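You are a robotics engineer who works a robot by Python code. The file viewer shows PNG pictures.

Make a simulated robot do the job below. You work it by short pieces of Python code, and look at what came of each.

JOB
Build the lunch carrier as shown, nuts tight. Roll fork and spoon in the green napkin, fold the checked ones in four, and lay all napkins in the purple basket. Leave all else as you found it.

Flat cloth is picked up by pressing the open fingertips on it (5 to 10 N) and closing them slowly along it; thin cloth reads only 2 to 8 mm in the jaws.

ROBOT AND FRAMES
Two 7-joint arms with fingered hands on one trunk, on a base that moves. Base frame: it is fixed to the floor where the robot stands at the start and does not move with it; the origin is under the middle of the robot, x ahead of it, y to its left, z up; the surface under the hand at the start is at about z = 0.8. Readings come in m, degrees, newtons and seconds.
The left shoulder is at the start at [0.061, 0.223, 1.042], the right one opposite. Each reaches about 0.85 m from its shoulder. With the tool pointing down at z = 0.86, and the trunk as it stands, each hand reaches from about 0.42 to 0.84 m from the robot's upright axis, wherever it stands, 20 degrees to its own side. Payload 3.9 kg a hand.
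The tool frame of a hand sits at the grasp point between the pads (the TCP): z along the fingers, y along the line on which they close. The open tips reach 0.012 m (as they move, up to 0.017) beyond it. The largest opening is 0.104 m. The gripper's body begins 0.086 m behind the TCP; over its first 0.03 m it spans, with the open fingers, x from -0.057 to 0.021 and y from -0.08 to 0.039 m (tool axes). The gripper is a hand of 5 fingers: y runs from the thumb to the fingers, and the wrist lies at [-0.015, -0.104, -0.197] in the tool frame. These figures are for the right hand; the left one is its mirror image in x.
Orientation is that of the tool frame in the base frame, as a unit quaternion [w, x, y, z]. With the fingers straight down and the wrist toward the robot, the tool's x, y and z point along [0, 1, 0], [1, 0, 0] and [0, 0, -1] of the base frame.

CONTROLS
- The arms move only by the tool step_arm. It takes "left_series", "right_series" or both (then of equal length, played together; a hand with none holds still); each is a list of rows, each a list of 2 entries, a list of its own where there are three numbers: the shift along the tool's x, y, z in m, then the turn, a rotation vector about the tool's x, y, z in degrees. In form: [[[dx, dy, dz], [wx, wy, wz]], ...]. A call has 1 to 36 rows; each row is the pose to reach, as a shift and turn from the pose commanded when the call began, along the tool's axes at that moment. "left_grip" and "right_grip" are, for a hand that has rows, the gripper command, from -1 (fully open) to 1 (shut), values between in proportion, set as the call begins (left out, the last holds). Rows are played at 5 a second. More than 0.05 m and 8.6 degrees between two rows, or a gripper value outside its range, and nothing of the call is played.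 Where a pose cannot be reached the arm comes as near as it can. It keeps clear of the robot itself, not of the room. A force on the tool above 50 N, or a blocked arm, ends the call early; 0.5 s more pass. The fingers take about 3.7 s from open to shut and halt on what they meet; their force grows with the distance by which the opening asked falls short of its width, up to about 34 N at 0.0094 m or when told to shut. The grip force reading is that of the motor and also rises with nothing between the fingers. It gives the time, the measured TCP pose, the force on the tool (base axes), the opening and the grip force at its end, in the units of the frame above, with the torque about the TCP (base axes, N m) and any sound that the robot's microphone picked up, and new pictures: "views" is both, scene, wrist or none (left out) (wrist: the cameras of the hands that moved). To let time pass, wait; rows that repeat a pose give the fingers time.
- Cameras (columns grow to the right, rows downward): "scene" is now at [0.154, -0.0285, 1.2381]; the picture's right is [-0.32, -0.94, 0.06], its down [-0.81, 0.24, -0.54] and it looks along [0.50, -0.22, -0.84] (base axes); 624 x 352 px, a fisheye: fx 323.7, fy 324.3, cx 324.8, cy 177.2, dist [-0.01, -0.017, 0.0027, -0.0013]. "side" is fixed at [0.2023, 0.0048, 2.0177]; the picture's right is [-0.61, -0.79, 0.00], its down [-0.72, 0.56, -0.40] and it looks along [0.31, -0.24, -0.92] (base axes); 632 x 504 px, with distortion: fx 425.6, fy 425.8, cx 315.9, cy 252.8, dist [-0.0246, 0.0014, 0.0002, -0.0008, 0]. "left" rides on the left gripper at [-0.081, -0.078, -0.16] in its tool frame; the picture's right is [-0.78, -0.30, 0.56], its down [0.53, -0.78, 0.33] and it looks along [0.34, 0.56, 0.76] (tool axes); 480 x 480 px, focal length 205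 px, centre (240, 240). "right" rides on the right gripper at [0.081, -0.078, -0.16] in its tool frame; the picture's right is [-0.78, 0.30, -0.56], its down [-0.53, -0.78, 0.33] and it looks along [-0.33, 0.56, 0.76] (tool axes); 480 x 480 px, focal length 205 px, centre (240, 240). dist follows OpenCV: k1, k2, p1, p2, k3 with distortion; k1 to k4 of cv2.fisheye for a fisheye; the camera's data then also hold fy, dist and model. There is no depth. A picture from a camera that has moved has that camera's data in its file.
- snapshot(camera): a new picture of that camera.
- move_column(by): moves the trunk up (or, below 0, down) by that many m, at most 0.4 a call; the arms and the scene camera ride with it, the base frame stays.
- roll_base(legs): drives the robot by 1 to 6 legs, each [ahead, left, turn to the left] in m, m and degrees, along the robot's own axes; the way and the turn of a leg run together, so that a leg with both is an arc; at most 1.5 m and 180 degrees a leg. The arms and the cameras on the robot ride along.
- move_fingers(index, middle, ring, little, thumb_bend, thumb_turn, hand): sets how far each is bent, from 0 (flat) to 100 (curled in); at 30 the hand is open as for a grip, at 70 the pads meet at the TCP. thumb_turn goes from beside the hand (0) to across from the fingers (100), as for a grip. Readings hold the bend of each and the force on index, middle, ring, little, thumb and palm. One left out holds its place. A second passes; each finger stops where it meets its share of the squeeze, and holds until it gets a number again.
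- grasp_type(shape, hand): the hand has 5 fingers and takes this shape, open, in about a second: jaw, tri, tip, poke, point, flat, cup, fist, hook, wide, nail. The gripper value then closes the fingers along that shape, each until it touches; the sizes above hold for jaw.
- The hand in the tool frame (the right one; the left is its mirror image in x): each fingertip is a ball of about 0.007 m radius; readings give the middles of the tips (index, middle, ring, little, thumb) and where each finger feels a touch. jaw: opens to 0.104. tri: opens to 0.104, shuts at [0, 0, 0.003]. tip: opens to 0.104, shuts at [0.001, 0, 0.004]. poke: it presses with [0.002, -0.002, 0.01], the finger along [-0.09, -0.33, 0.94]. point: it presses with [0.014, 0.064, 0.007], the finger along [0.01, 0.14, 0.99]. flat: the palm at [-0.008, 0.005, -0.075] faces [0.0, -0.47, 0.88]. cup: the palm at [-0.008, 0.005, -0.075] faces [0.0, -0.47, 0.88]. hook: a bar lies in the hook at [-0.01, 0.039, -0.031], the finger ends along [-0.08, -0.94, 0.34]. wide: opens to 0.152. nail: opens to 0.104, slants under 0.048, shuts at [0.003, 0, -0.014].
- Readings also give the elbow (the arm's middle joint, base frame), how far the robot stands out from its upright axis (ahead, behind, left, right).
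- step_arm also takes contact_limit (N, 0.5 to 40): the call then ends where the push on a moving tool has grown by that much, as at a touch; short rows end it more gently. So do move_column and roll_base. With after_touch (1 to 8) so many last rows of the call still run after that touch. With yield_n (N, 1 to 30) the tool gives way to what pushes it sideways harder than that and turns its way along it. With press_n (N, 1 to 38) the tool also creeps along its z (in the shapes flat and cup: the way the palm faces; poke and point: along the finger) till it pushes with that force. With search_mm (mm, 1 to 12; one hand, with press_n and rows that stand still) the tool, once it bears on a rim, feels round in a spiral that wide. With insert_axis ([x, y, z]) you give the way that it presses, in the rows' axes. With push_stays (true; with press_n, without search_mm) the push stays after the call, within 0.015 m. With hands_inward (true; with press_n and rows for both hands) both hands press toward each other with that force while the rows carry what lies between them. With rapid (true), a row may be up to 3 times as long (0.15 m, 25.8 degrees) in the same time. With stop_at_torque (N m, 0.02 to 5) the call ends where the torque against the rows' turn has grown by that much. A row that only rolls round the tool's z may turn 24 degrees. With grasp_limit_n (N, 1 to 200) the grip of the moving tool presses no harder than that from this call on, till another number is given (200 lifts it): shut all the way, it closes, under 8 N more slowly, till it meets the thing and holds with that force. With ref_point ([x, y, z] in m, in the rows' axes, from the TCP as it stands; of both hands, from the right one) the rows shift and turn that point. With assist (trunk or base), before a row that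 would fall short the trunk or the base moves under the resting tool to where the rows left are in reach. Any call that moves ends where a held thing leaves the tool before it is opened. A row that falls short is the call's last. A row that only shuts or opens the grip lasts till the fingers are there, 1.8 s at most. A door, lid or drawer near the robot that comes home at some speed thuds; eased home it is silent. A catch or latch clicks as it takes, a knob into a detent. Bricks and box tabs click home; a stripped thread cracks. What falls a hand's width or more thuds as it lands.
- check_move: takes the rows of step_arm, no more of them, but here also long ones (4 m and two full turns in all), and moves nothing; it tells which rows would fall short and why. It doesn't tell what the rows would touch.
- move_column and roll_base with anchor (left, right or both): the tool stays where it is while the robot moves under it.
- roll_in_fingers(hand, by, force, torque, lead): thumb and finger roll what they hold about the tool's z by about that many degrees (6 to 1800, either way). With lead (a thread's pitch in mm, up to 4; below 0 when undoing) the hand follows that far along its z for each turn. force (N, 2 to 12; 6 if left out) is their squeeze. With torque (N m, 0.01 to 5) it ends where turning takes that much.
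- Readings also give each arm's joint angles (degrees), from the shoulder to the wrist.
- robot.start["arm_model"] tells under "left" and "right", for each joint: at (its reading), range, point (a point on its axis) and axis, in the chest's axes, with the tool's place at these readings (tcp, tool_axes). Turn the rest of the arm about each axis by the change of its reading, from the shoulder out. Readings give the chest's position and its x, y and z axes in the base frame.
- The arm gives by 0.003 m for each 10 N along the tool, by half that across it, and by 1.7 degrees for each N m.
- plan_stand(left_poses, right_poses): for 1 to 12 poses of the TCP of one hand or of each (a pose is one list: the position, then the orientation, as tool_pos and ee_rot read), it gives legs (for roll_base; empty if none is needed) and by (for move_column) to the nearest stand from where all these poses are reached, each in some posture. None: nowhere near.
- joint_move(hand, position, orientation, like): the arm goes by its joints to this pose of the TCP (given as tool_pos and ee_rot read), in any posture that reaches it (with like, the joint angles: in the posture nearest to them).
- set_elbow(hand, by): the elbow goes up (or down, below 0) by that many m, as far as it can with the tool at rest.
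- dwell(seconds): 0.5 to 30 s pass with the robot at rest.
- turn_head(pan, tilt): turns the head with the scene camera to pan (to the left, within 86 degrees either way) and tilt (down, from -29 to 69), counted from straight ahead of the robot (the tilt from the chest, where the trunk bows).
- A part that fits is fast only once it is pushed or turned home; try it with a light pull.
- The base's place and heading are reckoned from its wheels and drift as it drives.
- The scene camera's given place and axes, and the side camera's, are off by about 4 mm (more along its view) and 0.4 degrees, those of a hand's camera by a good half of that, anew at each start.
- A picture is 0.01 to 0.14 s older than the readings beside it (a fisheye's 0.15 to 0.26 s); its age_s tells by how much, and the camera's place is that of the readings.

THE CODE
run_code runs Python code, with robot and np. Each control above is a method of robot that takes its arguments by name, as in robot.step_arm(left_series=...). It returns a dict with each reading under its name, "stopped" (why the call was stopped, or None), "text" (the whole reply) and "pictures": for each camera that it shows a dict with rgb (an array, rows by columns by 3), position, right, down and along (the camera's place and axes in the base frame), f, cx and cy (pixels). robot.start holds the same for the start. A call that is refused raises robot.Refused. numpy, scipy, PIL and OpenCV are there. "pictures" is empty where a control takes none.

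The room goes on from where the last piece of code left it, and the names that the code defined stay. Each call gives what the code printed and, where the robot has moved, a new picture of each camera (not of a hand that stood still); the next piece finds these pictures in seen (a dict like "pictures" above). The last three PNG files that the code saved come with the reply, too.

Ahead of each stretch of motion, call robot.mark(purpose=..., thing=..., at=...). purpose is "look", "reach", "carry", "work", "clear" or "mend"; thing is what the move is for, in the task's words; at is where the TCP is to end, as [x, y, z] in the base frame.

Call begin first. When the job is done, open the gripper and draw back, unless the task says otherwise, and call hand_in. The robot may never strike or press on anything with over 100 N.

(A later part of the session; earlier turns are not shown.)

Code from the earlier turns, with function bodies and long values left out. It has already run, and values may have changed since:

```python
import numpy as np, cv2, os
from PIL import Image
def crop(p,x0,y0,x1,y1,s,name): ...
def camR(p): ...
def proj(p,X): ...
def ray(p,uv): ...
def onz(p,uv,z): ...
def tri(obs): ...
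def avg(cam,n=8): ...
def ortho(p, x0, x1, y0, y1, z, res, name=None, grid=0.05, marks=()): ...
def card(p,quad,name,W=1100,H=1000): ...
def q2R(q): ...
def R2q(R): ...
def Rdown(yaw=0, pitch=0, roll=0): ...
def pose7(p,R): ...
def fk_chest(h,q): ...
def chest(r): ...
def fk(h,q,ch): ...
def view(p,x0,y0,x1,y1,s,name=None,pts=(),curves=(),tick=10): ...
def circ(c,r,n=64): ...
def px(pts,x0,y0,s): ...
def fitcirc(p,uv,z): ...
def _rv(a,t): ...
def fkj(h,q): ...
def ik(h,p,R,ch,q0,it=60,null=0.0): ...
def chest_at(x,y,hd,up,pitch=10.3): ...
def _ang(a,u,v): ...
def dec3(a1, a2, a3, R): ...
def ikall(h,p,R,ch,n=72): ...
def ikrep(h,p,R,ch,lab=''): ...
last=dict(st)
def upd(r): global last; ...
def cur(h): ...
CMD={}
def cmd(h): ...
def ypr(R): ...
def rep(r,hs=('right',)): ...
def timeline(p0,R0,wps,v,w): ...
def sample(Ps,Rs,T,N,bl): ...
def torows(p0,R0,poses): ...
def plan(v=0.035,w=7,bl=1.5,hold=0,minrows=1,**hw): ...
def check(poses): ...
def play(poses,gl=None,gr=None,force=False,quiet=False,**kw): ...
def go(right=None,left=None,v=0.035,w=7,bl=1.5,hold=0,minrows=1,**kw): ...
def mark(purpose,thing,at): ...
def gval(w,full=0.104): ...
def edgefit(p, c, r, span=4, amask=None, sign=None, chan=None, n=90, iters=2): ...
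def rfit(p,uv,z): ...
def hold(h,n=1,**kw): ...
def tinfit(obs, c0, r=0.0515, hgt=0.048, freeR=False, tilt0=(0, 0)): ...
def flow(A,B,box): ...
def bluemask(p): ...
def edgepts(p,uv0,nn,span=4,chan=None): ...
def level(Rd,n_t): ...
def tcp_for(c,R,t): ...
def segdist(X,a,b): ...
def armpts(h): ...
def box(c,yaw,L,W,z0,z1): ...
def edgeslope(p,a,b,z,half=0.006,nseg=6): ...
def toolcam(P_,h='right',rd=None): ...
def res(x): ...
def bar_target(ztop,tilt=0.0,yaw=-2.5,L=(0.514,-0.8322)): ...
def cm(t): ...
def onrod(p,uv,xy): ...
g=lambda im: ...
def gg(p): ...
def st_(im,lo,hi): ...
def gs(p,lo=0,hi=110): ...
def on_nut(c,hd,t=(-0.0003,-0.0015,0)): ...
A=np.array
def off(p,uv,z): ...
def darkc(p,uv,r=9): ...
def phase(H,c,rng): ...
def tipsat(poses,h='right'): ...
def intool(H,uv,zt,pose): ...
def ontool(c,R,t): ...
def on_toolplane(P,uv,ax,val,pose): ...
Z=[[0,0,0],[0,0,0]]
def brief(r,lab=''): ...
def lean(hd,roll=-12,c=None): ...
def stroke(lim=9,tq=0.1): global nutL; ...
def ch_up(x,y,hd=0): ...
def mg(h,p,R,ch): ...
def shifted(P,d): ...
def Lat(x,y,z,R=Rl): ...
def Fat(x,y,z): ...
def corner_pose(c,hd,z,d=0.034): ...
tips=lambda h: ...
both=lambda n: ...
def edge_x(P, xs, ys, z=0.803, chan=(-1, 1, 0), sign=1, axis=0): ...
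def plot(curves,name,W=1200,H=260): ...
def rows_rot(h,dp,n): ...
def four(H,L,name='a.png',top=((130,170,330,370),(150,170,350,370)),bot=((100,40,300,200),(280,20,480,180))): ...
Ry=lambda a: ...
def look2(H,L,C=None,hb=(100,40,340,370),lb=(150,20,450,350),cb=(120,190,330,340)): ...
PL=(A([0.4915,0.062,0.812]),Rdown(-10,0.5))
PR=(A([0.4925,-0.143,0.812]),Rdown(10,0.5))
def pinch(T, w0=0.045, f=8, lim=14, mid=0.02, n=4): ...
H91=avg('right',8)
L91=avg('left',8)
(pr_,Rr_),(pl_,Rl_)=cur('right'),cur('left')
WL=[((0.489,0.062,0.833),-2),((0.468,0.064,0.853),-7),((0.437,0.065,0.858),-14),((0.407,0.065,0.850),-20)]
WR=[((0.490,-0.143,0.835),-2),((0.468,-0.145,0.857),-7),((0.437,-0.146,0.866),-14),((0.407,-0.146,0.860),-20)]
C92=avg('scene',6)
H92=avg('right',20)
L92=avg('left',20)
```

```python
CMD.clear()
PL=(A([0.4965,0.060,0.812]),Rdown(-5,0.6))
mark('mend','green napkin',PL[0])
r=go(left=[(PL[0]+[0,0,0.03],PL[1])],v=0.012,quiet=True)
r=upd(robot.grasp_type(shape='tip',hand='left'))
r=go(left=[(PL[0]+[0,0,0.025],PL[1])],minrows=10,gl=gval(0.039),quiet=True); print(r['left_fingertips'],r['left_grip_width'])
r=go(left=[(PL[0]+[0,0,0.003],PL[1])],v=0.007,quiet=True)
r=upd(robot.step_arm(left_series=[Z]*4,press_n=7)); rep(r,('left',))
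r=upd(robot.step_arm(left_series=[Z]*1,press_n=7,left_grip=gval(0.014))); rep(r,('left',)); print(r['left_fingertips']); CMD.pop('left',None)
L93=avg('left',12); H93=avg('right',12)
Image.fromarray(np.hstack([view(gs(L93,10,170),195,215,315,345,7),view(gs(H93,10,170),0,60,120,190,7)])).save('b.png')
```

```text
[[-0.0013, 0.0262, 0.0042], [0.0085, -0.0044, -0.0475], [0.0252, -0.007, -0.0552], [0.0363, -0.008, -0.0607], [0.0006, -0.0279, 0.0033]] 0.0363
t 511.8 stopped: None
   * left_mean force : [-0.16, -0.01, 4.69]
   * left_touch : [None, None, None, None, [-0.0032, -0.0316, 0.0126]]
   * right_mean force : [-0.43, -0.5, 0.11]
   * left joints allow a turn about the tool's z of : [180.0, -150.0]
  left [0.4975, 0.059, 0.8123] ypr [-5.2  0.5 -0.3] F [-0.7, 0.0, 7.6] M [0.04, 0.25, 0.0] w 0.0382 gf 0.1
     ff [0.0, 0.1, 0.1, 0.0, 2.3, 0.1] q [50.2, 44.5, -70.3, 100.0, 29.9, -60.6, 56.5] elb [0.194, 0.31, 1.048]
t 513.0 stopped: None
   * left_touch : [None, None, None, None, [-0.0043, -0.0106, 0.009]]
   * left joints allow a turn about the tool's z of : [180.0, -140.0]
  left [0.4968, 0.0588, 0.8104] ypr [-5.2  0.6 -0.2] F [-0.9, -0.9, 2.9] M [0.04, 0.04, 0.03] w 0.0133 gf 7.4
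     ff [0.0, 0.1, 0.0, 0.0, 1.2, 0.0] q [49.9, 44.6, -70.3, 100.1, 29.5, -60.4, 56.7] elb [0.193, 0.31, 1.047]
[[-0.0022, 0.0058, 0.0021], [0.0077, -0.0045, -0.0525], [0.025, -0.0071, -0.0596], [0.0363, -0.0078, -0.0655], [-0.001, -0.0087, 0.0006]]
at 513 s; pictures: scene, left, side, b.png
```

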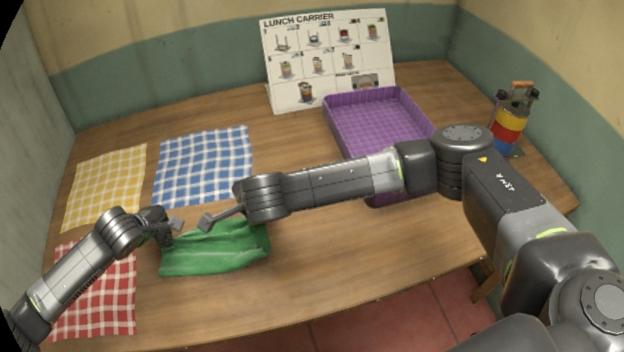

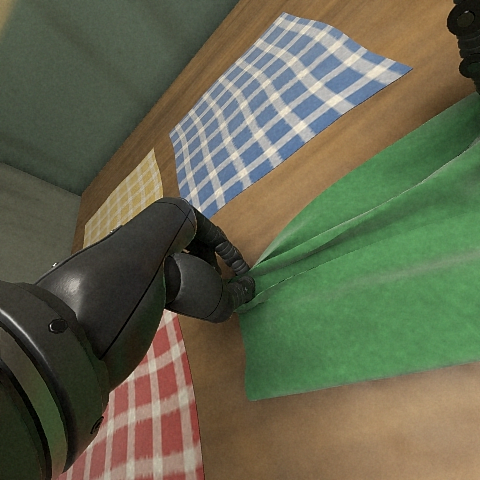

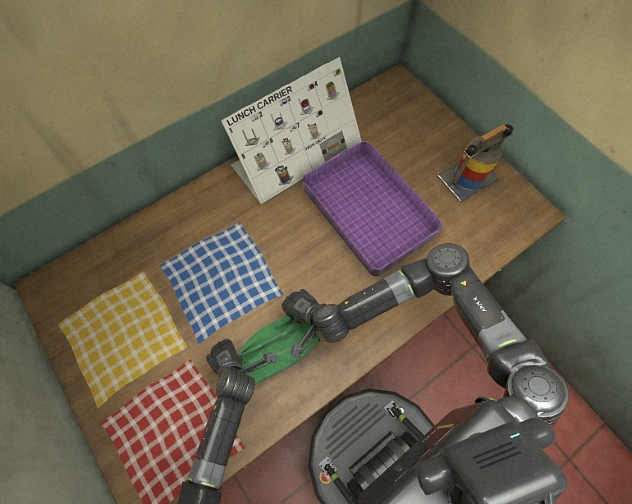

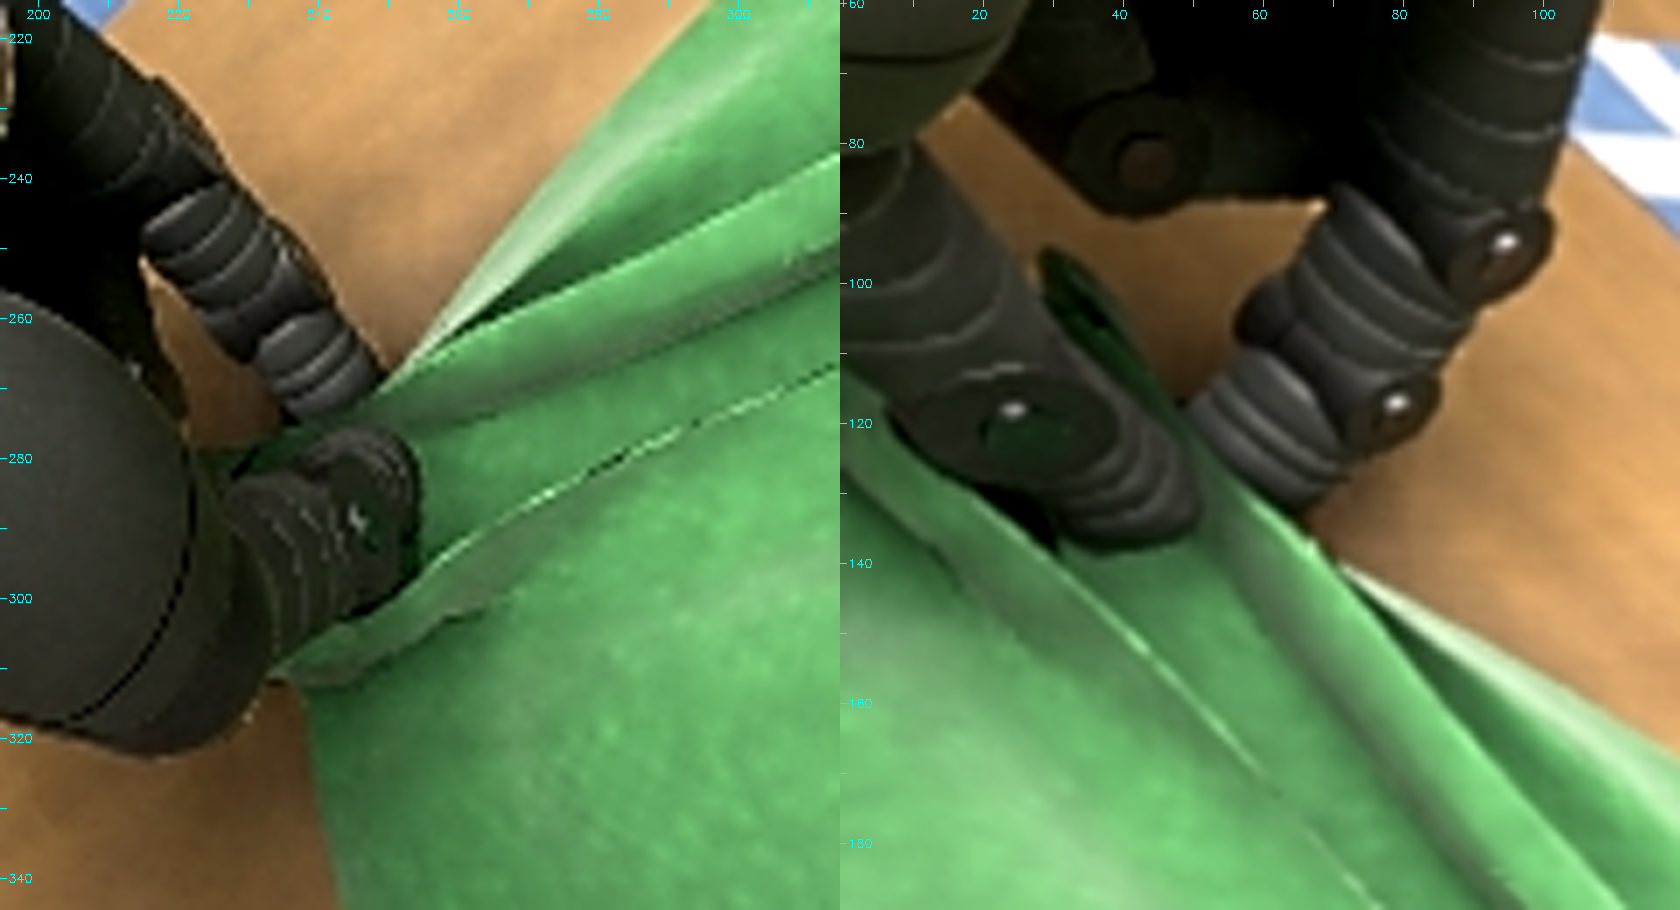

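```python
r=hold('left',1,gl=1,grasp_limit_n=10); print(r['left_fingertips'])
pl_,Rl_=cur('left'); CMD.pop('left',None)
mark('work','green napkin',[0.39,-0.143,0.85])
r=go(left=[(A([0.494,0.060,0.832]),Ry(-3)@Rl_)],v=0.007); print(r['left_fingertips'])
L94=avg('left',12); H94=avg('right',12)
Image.fromarray(np.hstack([view(gg(H94),0,40,330,440,2),view(gg(L94),150,40,480,440,2)])).save('a.png')
```

```text
t 513.7 stopped: None
   * left_mean force : [-0.37, -0.75, 3.97]
   * left_touch : [None, None, None, None, [-0.0053, -0.011, 0.0104]]
   * right_mean force : [-0.5, -0.55, 0.25]
   * left joints allow a turn about the tool's z of : [180.0, -140.0]
  left [0.4973, 0.0591, 0.8112] ypr [-5.2  0.7 -0.3] F [-0.5, -0.5, 4.4] M [0.02, 0.04, 0.02] w 0.0086 gf 10.0
     ff [0.0, 0.1, 0.0, 0.0, 1.8, 0.0] q [49.9, 44.6, -70.3, 100.2, 29.5, -60.4, 56.7] elb [0.193, 0.31, 1.047]
[[-0.0033, 0.0054, 0.0029], [0.0082, -0.0011, -0.0585], [0.0252, -0.0061, -0.0646], [0.0369, -0.005, -0.0699], [-0.0009, -0.0089, 0.0025]]
t 515.1 stopped: None
   * left joints allow a turn about the tool's z of : [200.0, -130.0]
  left [0.4936, 0.0615, 0.8305] ypr [-5.2  3.5  0.2] F [-0.1, -0.6, -0.2] M [0.03, 0.01, 0.02] w 0.0082 gf 10.2
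     ff [0.0, 0.1, 0.0, 0.1, 0.1, 0.1] q [49.6, 46.6, -69.2, 104.7, 26.8, -61.8, 58.6] elb [0.187, 0.319, 1.051]
[[-0.0021, 0.0061, 0.0031], [0.0082, -0.0011, -0.0585], [0.025, -0.0039, -0.0656], [0.0369, -0.005, -0.0699], [-0.0009, -0.0089, 0.0025]]
at 515 s; pictures: scene, left, side, a.png
```

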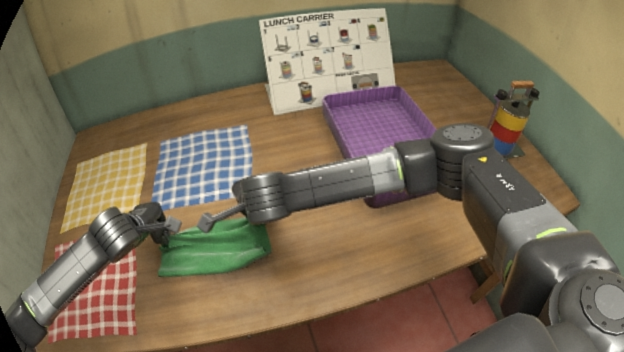

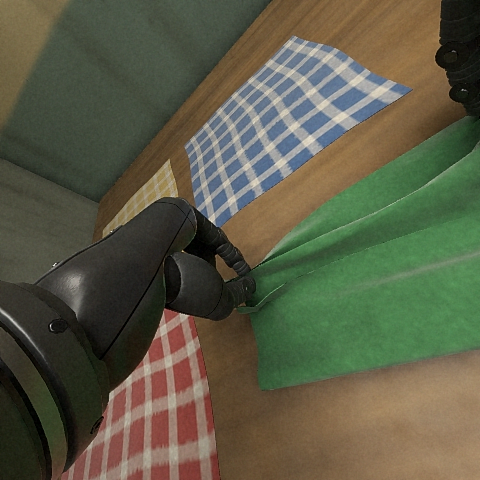

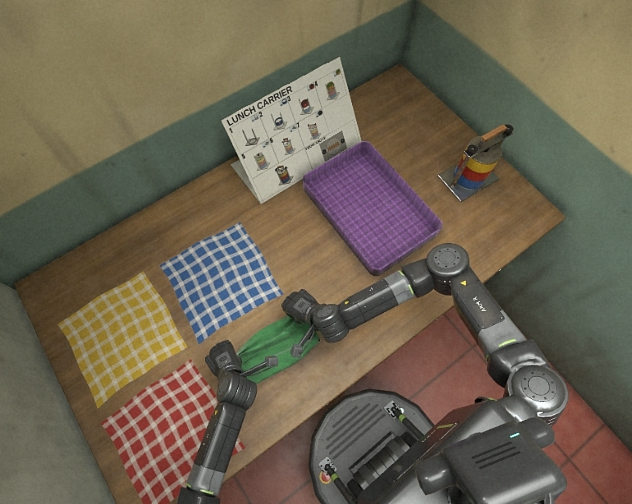

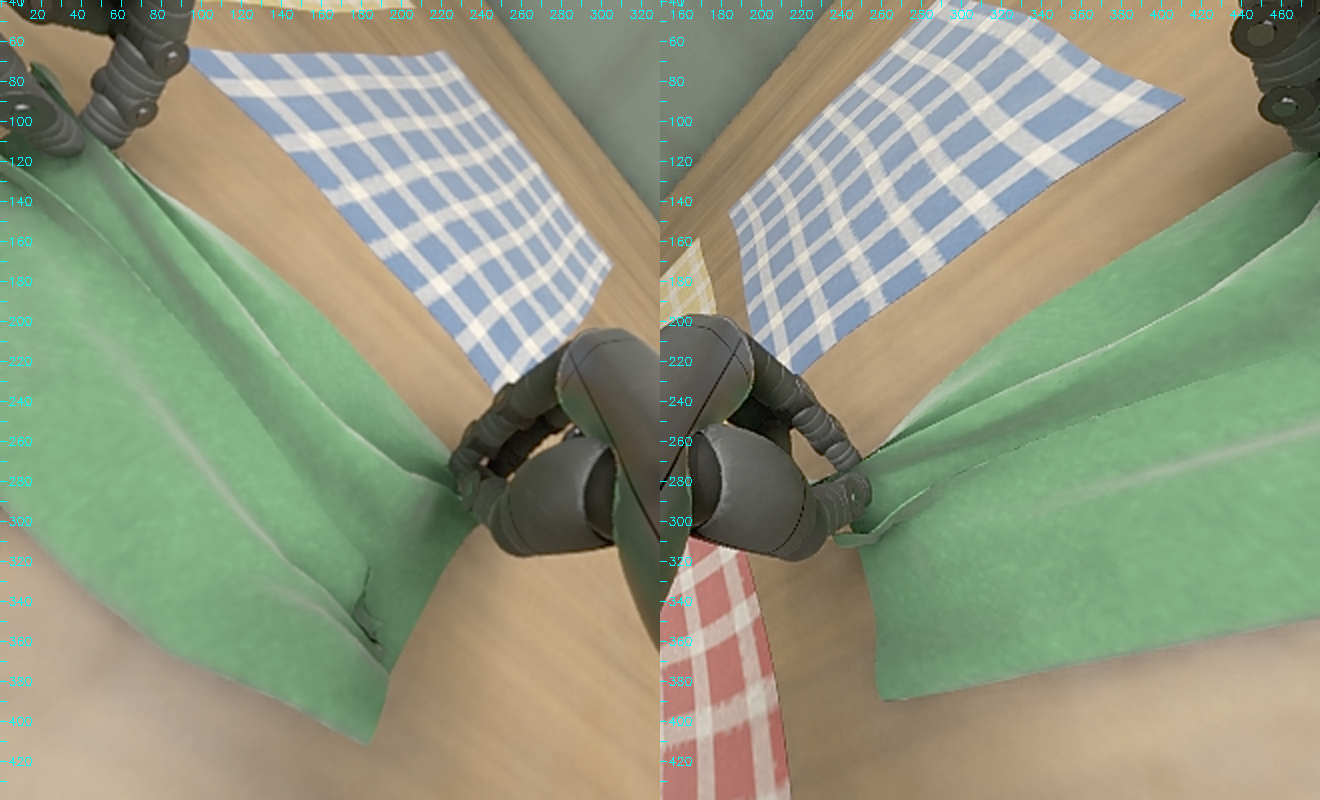

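```python
CMD.clear(); (pr_,Rr_),(pl_,Rl_)=cur('right'),cur('left')
WL=[((0.476,0.062,0.846),-4),((0.447,0.064,0.850),-10),((0.420,0.065,0.846),-15),((0.398,0.065,0.842),-18)]
WR=[((0.464,-0.145,0.856),-4),((0.436,-0.146,0.866),-10),((0.408,-0.146,0.863),-15),((0.384,-0.146,0.854),-18)]
r=go(left=[(A(p),Ry(a)@Rl_) for p,a in WL],right=[(A(p),Ry(a)@Rr_) for p,a in WR],v=0.009,w=4)
H95=avg('right',8); L95=avg('left',8); C95=avg('scene',6)
Image.fromarray(np.hstack([view(gg(H95),0,40,330,440,2),view(gg(L95),150,40,480,440,2)])).save('a.png'); view(gg(C95),120,190,330,340,5,'b.png');
```

```text
t 517.4 stopped: stopped in row 9 (right hand): the held thing left the tool; the commanded pose is now the measured one
   * left joints allow a turn about the tool's z of : [60.0, -70.0]
   * right joints allow a turn about the tool's z of : [80.0, -80.0]
   * stopped in row 9 (right hand) : the held thing left the tool; the commanded pose is now the measured one
  right [0.4218, -0.1457, 0.8654] ypr [ 9.7 16.1 -2.8] F [-0.8, -0.3, 0.4] M [0.03, -0.05, 0.01] w 0.0 gf 3.2
     ff [0.0, 0.1, 0.0, 0.0, 0.0, 0.1] q [67.0, 25.9, -100.1, 116.8, 7.3, -83.1, 90.9] elb [0.276, -0.478, 1.077]
  left [0.4332, 0.0642, 0.8472] ypr [-5.  15.7  1.3] F [0.7, 0.0, -0.4] M [-0.05, 0.05, -0.01] w 0.0082 gf 9.7
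     ff [0.0, 0.0, 0.0, 0.0, 0.0, 0.0] q [37.9, 54.6, -68.2, 122.5, 3.0, -63.4, 72.5] elb [0.132, 0.35, 1.045]
at 517 s; pictures: scene, right, left, side, a.png, b.png
```

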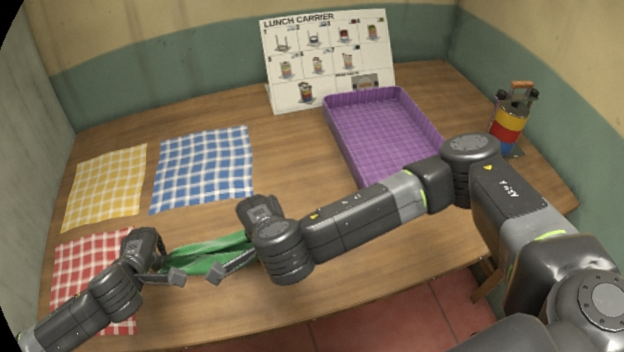

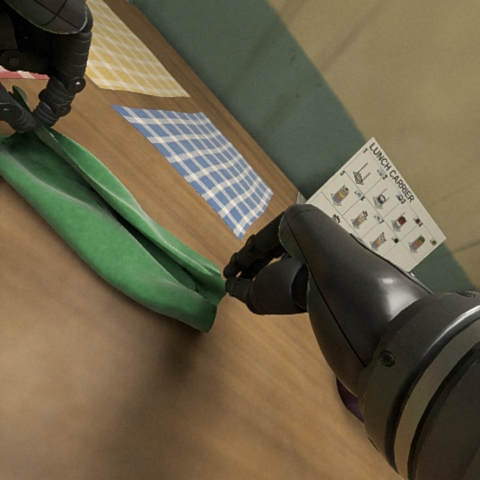

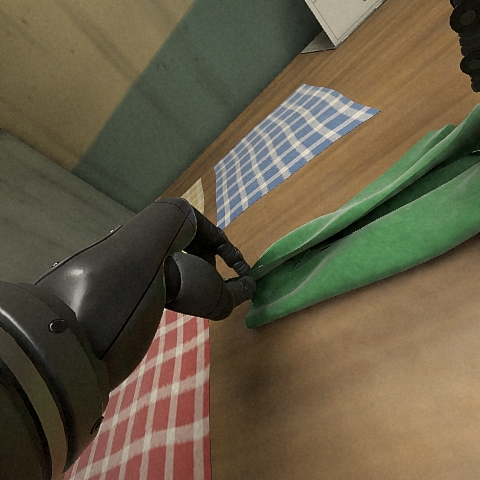

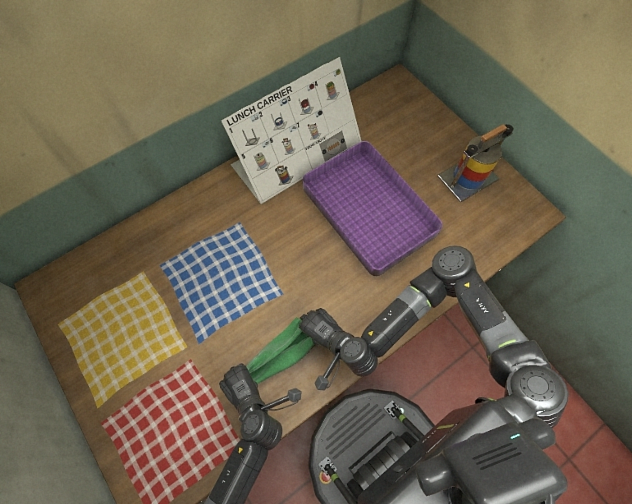

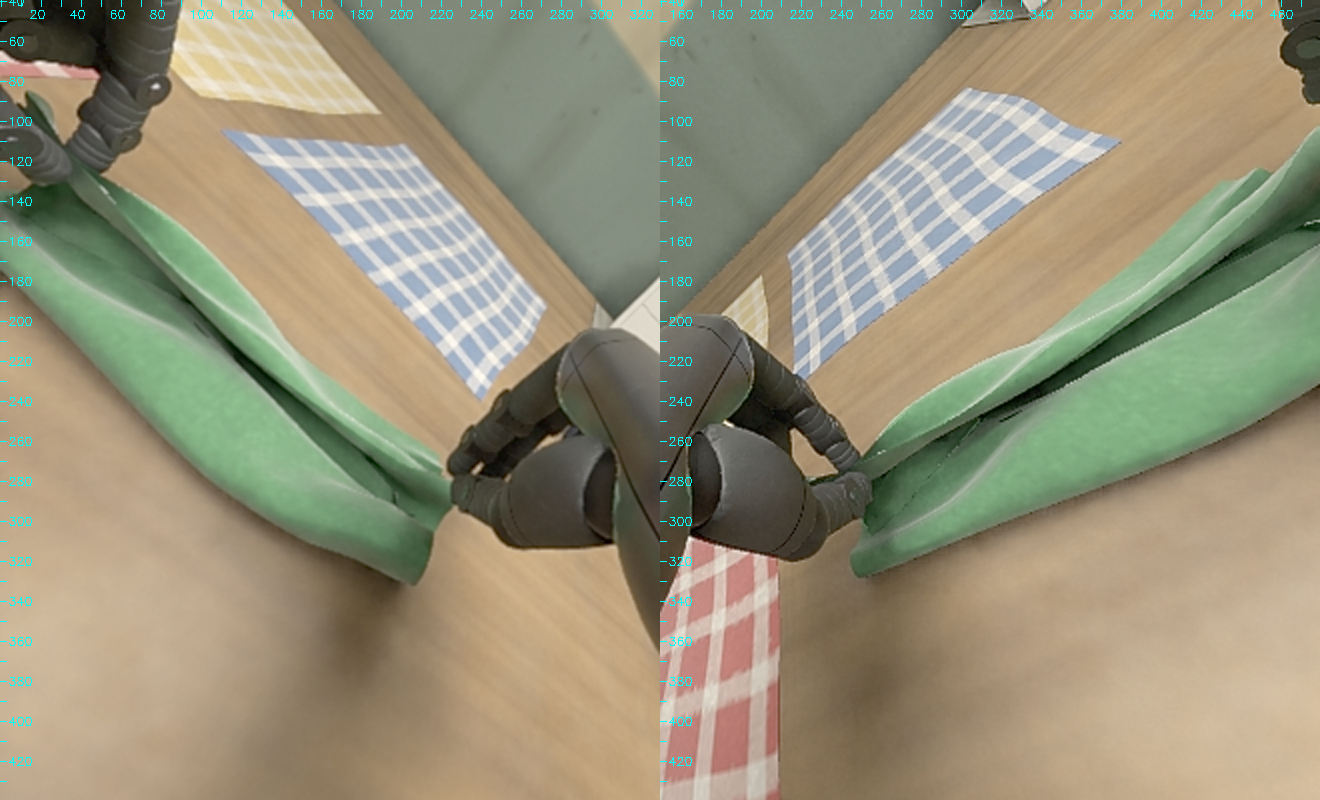

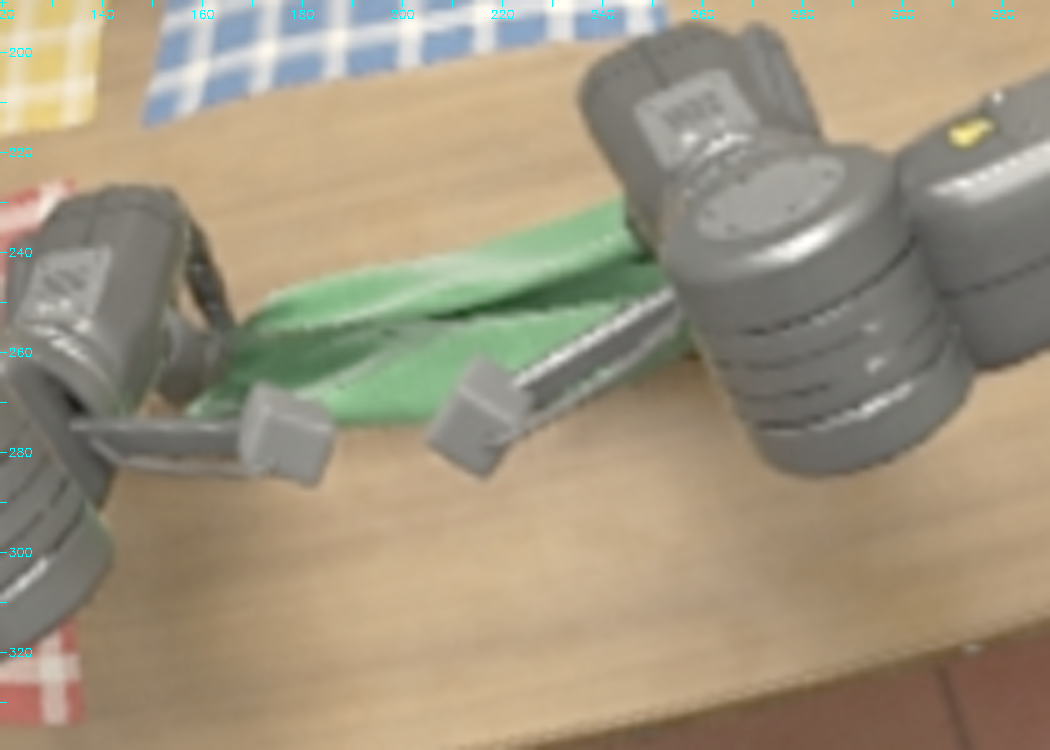

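```python
H95=avg('right',24); L95=avg('left',24); D95=shifted(avg('side',12),[-0.003,-0.007,0])
Image.fromarray(np.hstack([view(gs(H95,5,150),110,200,250,345,6),view(gs(L95,5,150),340,90,480,235,6)])).save('a.png')
Image.fromarray(np.vstack([ortho(gs(P,5,170),0.37,0.53,-0.22,0.12,0.815,0.00033,grid=0.02) for P in (H95,L95,D95)])).save('b.png')
```

```text
at 517 s; pictures: a.png, b.png
```

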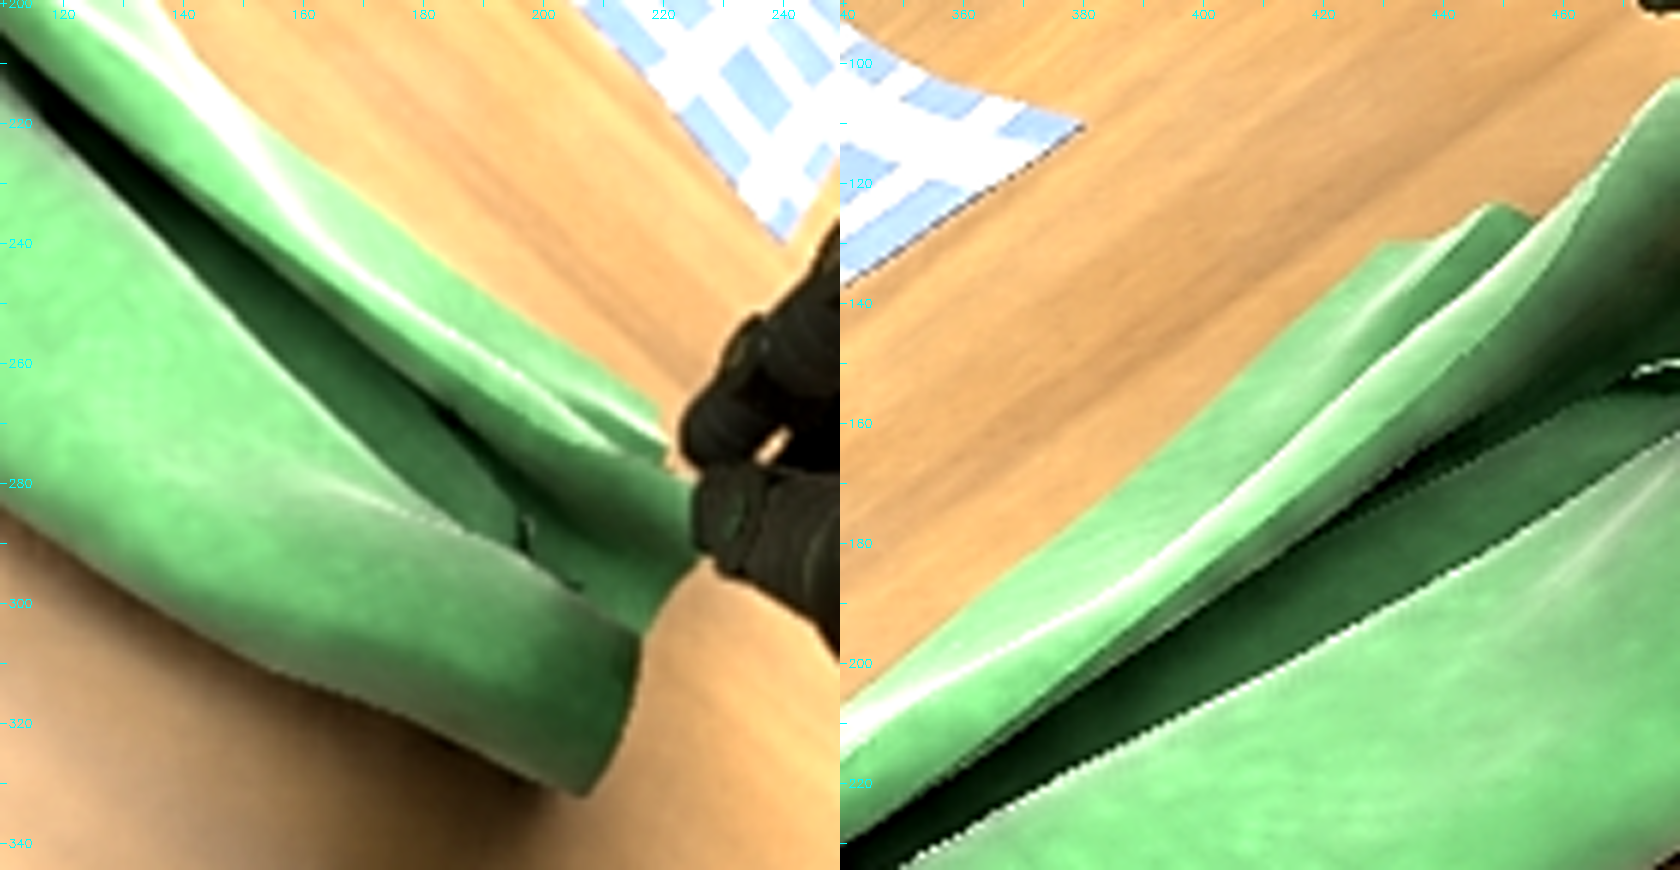

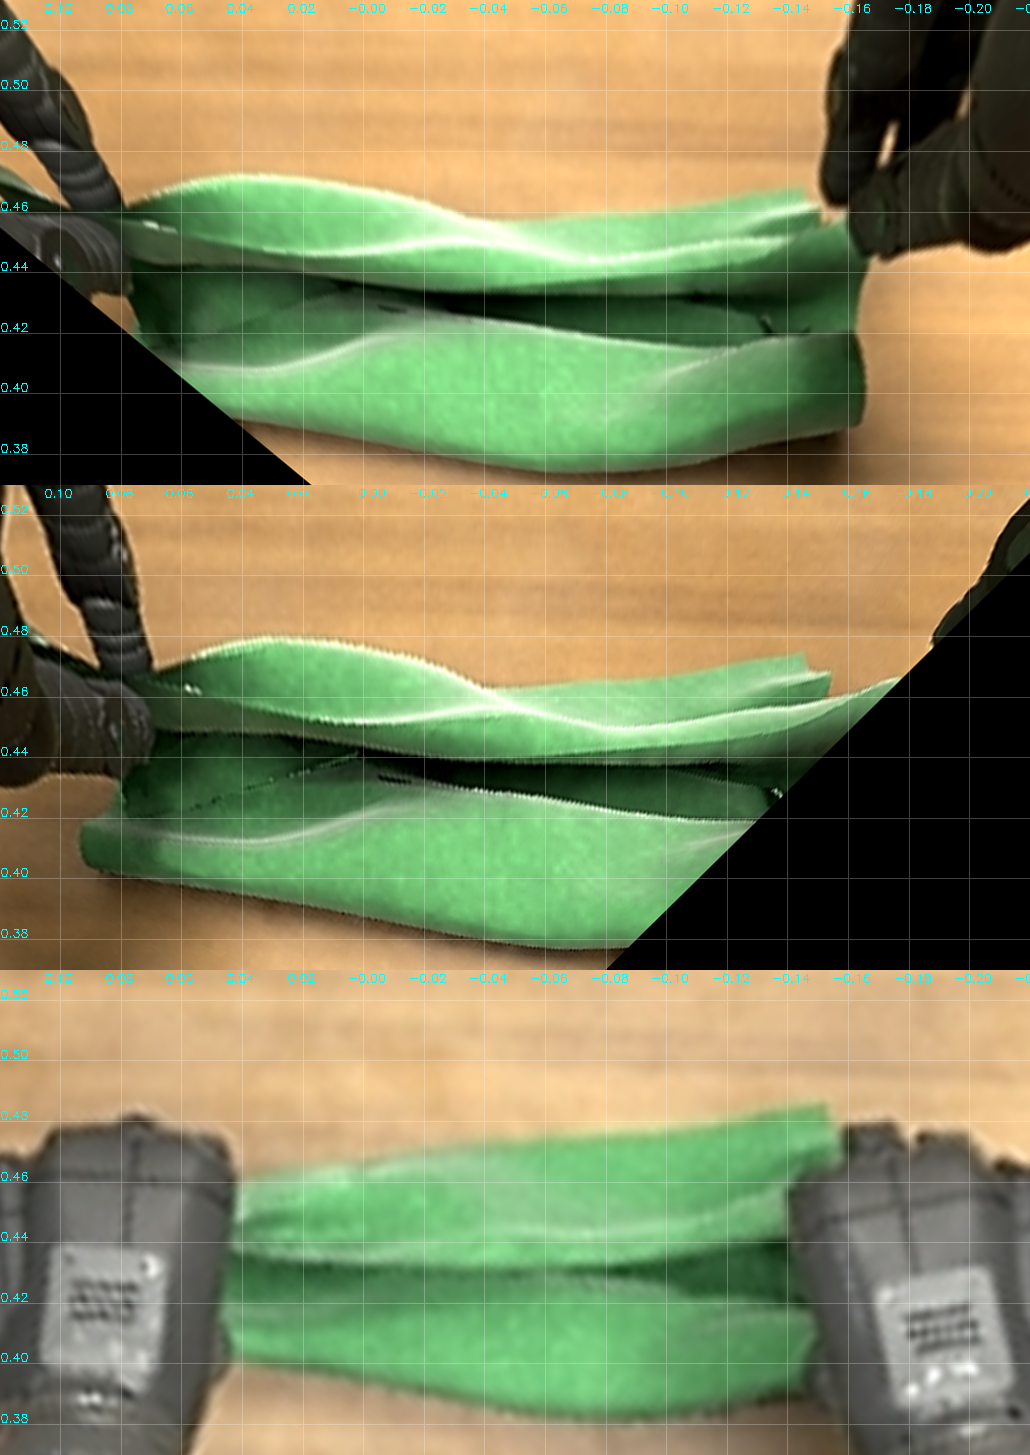

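```python
CMD.pop('right',None)
PR=(A([0.467,-0.137,0.812]),Rdown(5,0.6))
mark('mend','green napkin',PR[0])
r=upd(robot.grasp_type(shape='tip',hand='right'))
r=go(right=[(A([0.46,-0.14,0.86]),Rdown(6,5)),(PR[0]+[0.003,0,0.035],PR[1])],v=0.008,minrows=13,gr=gval(0.028),quiet=True); print(r['right_grip_width'])
r=go(right=[(PR[0]+[0.002,0,0.015],PR[1]),(PR[0]+[0,0,0.003],PR[1])],v=0.007,quiet=True); print(r['right_ft_force'])
r=upd(robot.step_arm(right_series=[Z]*4,press_n=7)); rep(r)
H96a=avg('right',8)
r=upd(robot.step_arm(right_series=[Z]*1,press_n=7,right_grip=gval(0.014))); rep(r); print(r['right_fingertips']); CMD.pop('right',None)
H96=avg('right',12); L96=avg('left',12)
Image.fromarray(np.hstack([view(gs(H,5,150),150,200,280,345,6) for H in (H96a,H96)])).save('b.png')
```

```text
0.0289
[-0.5, -0.3, 0.5]
t 524.3 stopped: None
   * left_mean force : [0.69, -0.1, -0.36]
   * right_mean force : [-0.64, -0.43, 4.87]
   * right_touch : [None, None, None, None, [0.0032, -0.0234, 0.0114]]
   * right joints allow a turn about the tool's z of : [130.0, -50.0]
  right [0.4675, -0.1361, 0.8125] ypr [5.2 0.7 0.4] F [-0.5, -0.4, 7.9] M [0.02, 0.15, 0.0] w 0.0277 gf 0.1
     ff [0.1, 0.0, 0.1, 0.0, 0.4, 0.0] q [65.7, 20.6, -94.0, 95.8, 26.7, -71.5, 82.8] elb [0.284, -0.449, 1.069]
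t 525.5 stopped: None
   * right joints allow a turn about the tool's z of : [130.0, -50.0]
  right [0.4676, -0.1364, 0.8105] ypr [5.2 0.7 0.3] F [-0.6, -0.4, 2.7] M [0.03, -0.08, -0.01] w 0.0133 gf 5.3
     ff [0.0, 0.0, 0.0, 0.0, 0.1, 0.0] q [65.6, 20.5, -94.1, 95.8, 26.4, -71.5, 82.9] elb [0.284, -0.449, 1.068]
[[0.0012, 0.0074, 0.0021], [-0.0097, -0.003, -0.0527], [-0.023, -0.0068, -0.06], [-0.0361, -0.0082, -0.0664], [0.001, -0.0078, 0.0007]]
at 526 s; pictures: scene, right, side, b.png
```

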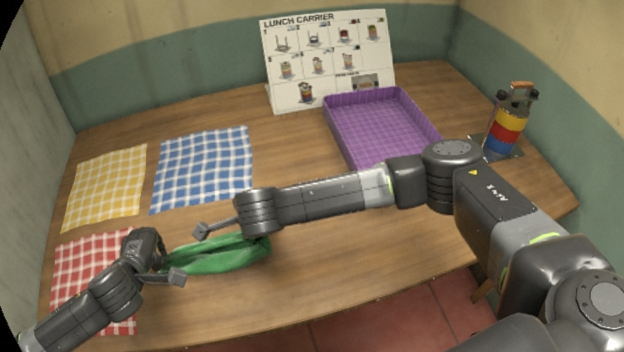

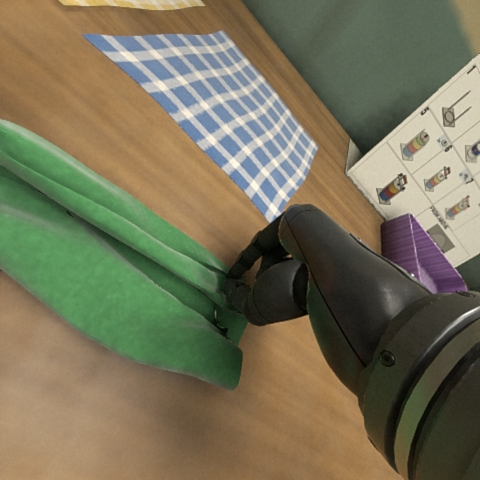

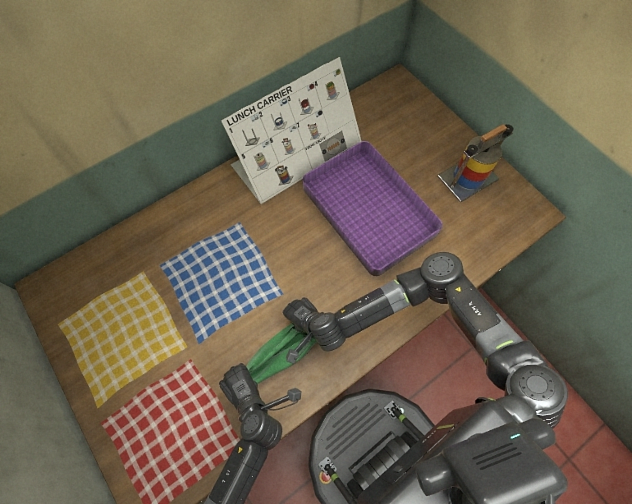

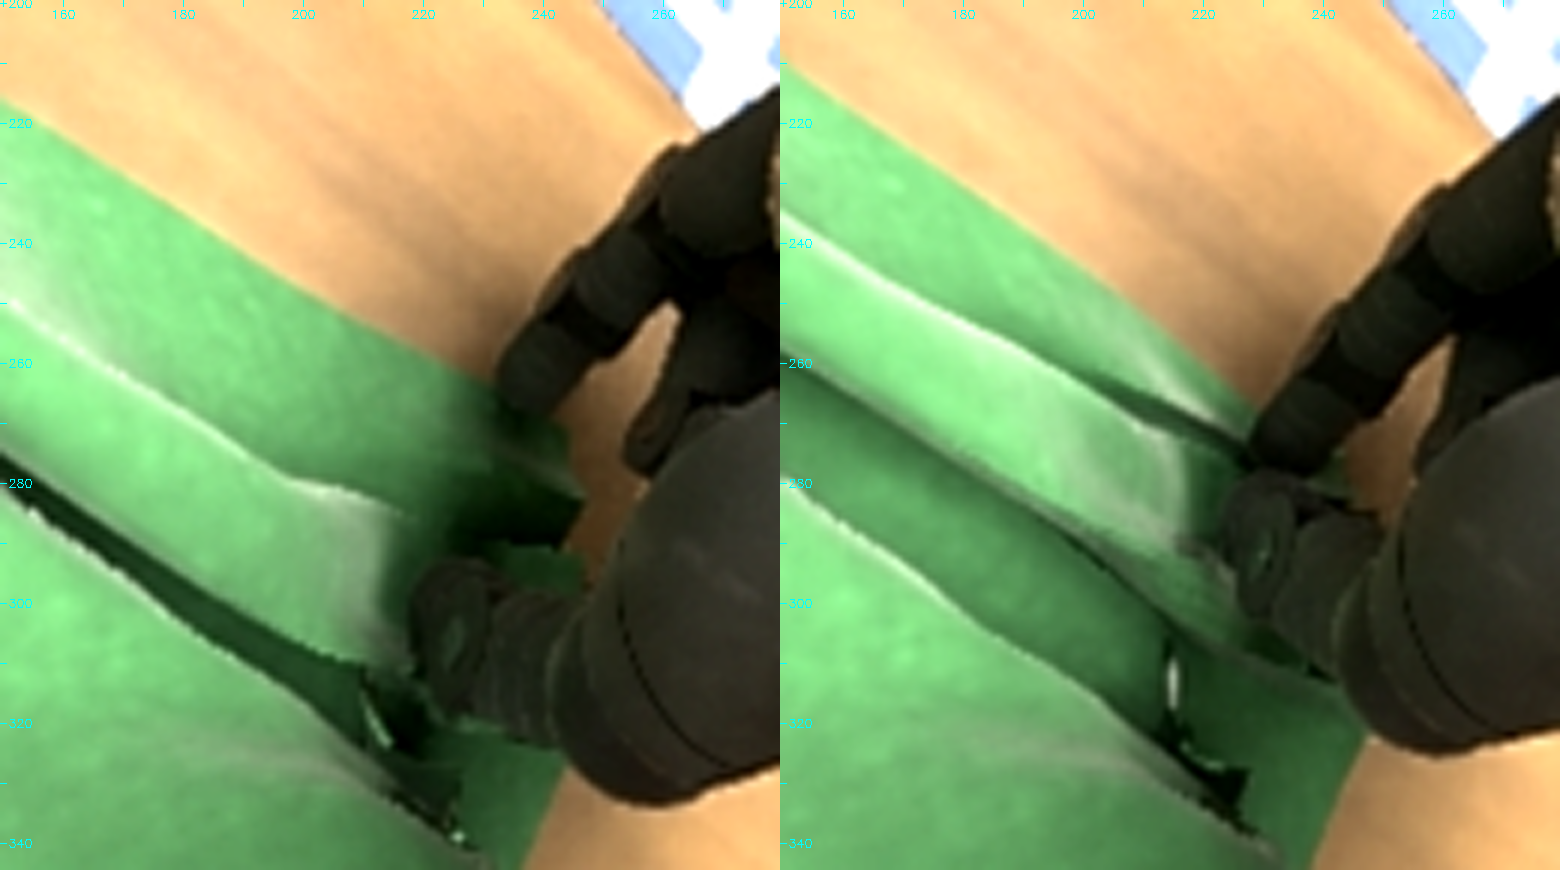

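```python
r=hold('right',1,gr=1,grasp_limit_n=10); print(r['right_fingertips'])
pr_,Rr_=cur('right'); CMD.pop('right',None)
mark('work','green napkin',[0.39,-0.14,0.85])
r=go(right=[(A([0.465,-0.139,0.835]),Ry(-3)@Rr_)],v=0.006); print(r['right_fingertips'])
H97=avg('right',12); L97=avg('left',12)
Image.fromarray(np.hstack([view(gs(H97,5,150),150,200,280,345,6),view(gs(L97,5,150),350,60,480,205,6)])).save('b.png')
```

```text
t 526.3 stopped: None
   * left_mean force : [0.52, -0.13, -0.36]
   * right_mean force : [-1.05, -0.31, 3.3]
   * right joints allow a turn about the tool's z of : [130.0, -50.0]
  right [0.4672, -0.1363, 0.8105] ypr [5.2 0.8 0.3] F [-1.2, 0.4, 3.1] M [0.03, -0.11, -0.02] w 0.0113 gf 10.0
     ff [0.0, 0.1, 0.1, 0.0, 0.0, 0.1] q [65.5, 20.5, -94.1, 95.8, 26.4, -71.5, 83.0] elb [0.284, -0.449, 1.068]
[[0.0012, 0.0074, 0.0021], [-0.007, -0.0021, -0.0591], [-0.0243, -0.0059, -0.0649], [-0.0366, -0.0065, -0.0706], [0.001, -0.0078, 0.0007]]
t 527.9 stopped: None
   * right joints allow a turn about the tool's z of : [120.0, -60.0]
  right [0.465, -0.1389, 0.8337] ypr [5.2 3.6 0. ] F [-0.5, 0.0, 0.1] M [0.01, -0.06, -0.03] w 0.0109 gf 10.2
     ff [0.0, 0.0, 0.0, 0.0, 0.0, 0.0] q [66.5, 21.9, -93.4, 100.5, 24.2, -74.7, 84.2] elb [0.284, -0.457, 1.074]
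[[0.0012, 0.0074, 0.0021], [-0.007, -0.0021, -0.0591], [-0.0249, -0.0052, -0.0662], [-0.0368, -0.005, -0.0701], [0.001, -0.0078, 0.0007]]
at 528 s; pictures: scene, right, side, b.png
```

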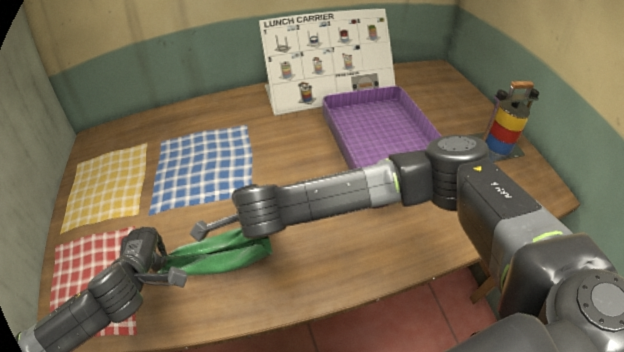

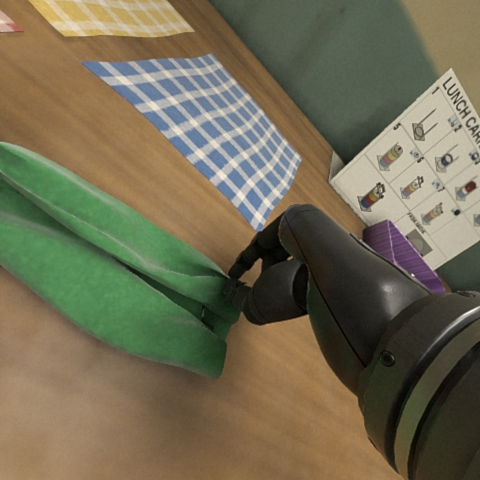

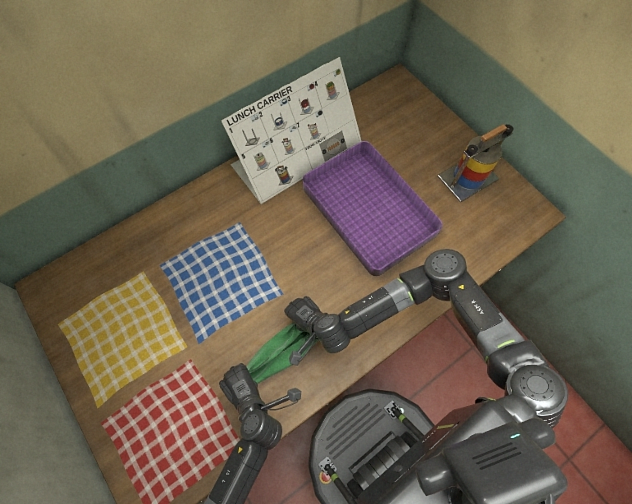

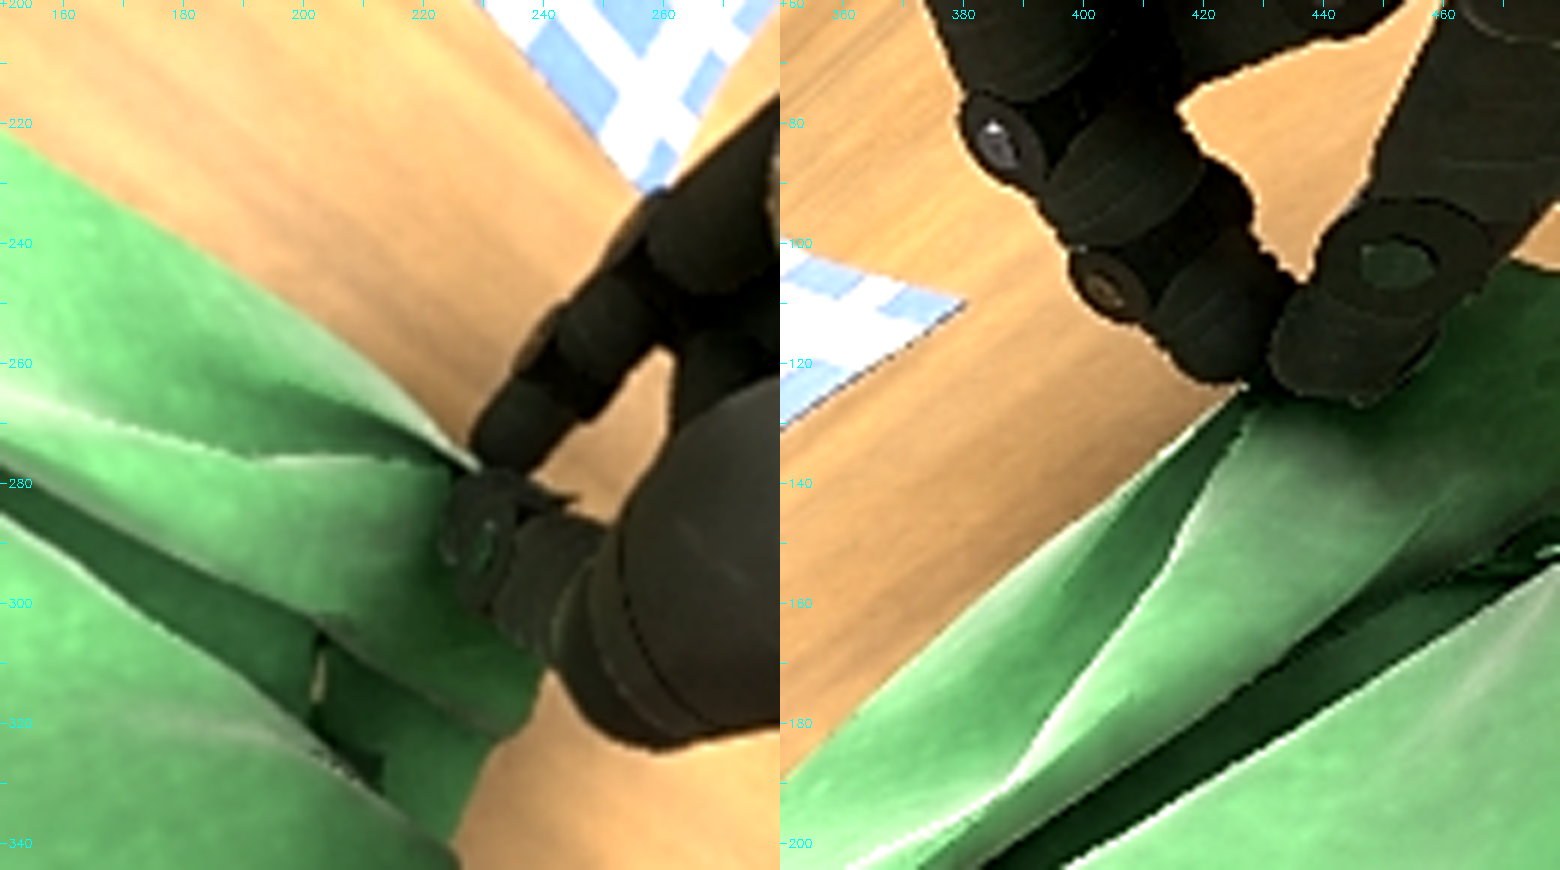

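```python
print(cur('left')[0],ypr(cur('left')[1]),cur('right')[0],ypr(cur('right')[1]))
print(last.keys())
```

```text
[0.4336 0.0641 0.8471] [-5.  15.7  1.3] [ 0.465  -0.1389  0.8337] [5.2 3.6 0. ]
dict_keys(['stopped', 'text', 'time', 'left_tool_pos', 'left_ee_rot', 'left_ft_force', 'left_moment', 'left_grip_width', 'left_grasp_force', 'left_shape', 'left_bend', 'left_finger forces', 'left_fingertips', 'left_joint angles', 'left_elbow', 'right_tool_pos', 'right_ee_rot', 'right_ft_force', 'right_moment', 'right_grip_width', 'right_grasp_force', 'right_shape', 'right_bend', 'right_finger forces', 'right_fingertips', 'right_joint angles', 'right_elbow', 'trunk travel left (down, up)', 'robot x, y, heading', 'stands out', 'chest position', 'chest axes', 'head pan, tilt', 'pictures', 'arm_model', "right joints allow a turn about the tool's z of", 'left_mean force', 'right_mean force', 'right_touch', 'stopped in row 8 (right hand)', 'stopped in row 5 (right hand)', 'stopped in row 6 (right hand)', 'stopped in row 11 (right hand)', 'stopped in row 9 (right hand)', "left joints allow a turn about the tool's z of", 'stopped in row 7 (right hand)', 'stopped in row 15 (right hand)', 'the right tool went since the first touch', 'stopped in row 3 (right hand)', 'fingers rolled', 'strokes', 'stopped in row 4 (right hand)', 'stopped in row 10 (right hand)', 'left_touch', 'stopped in row 5 (left hand)'])
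at 528 s; pictures: none, as the robot has not moved
```

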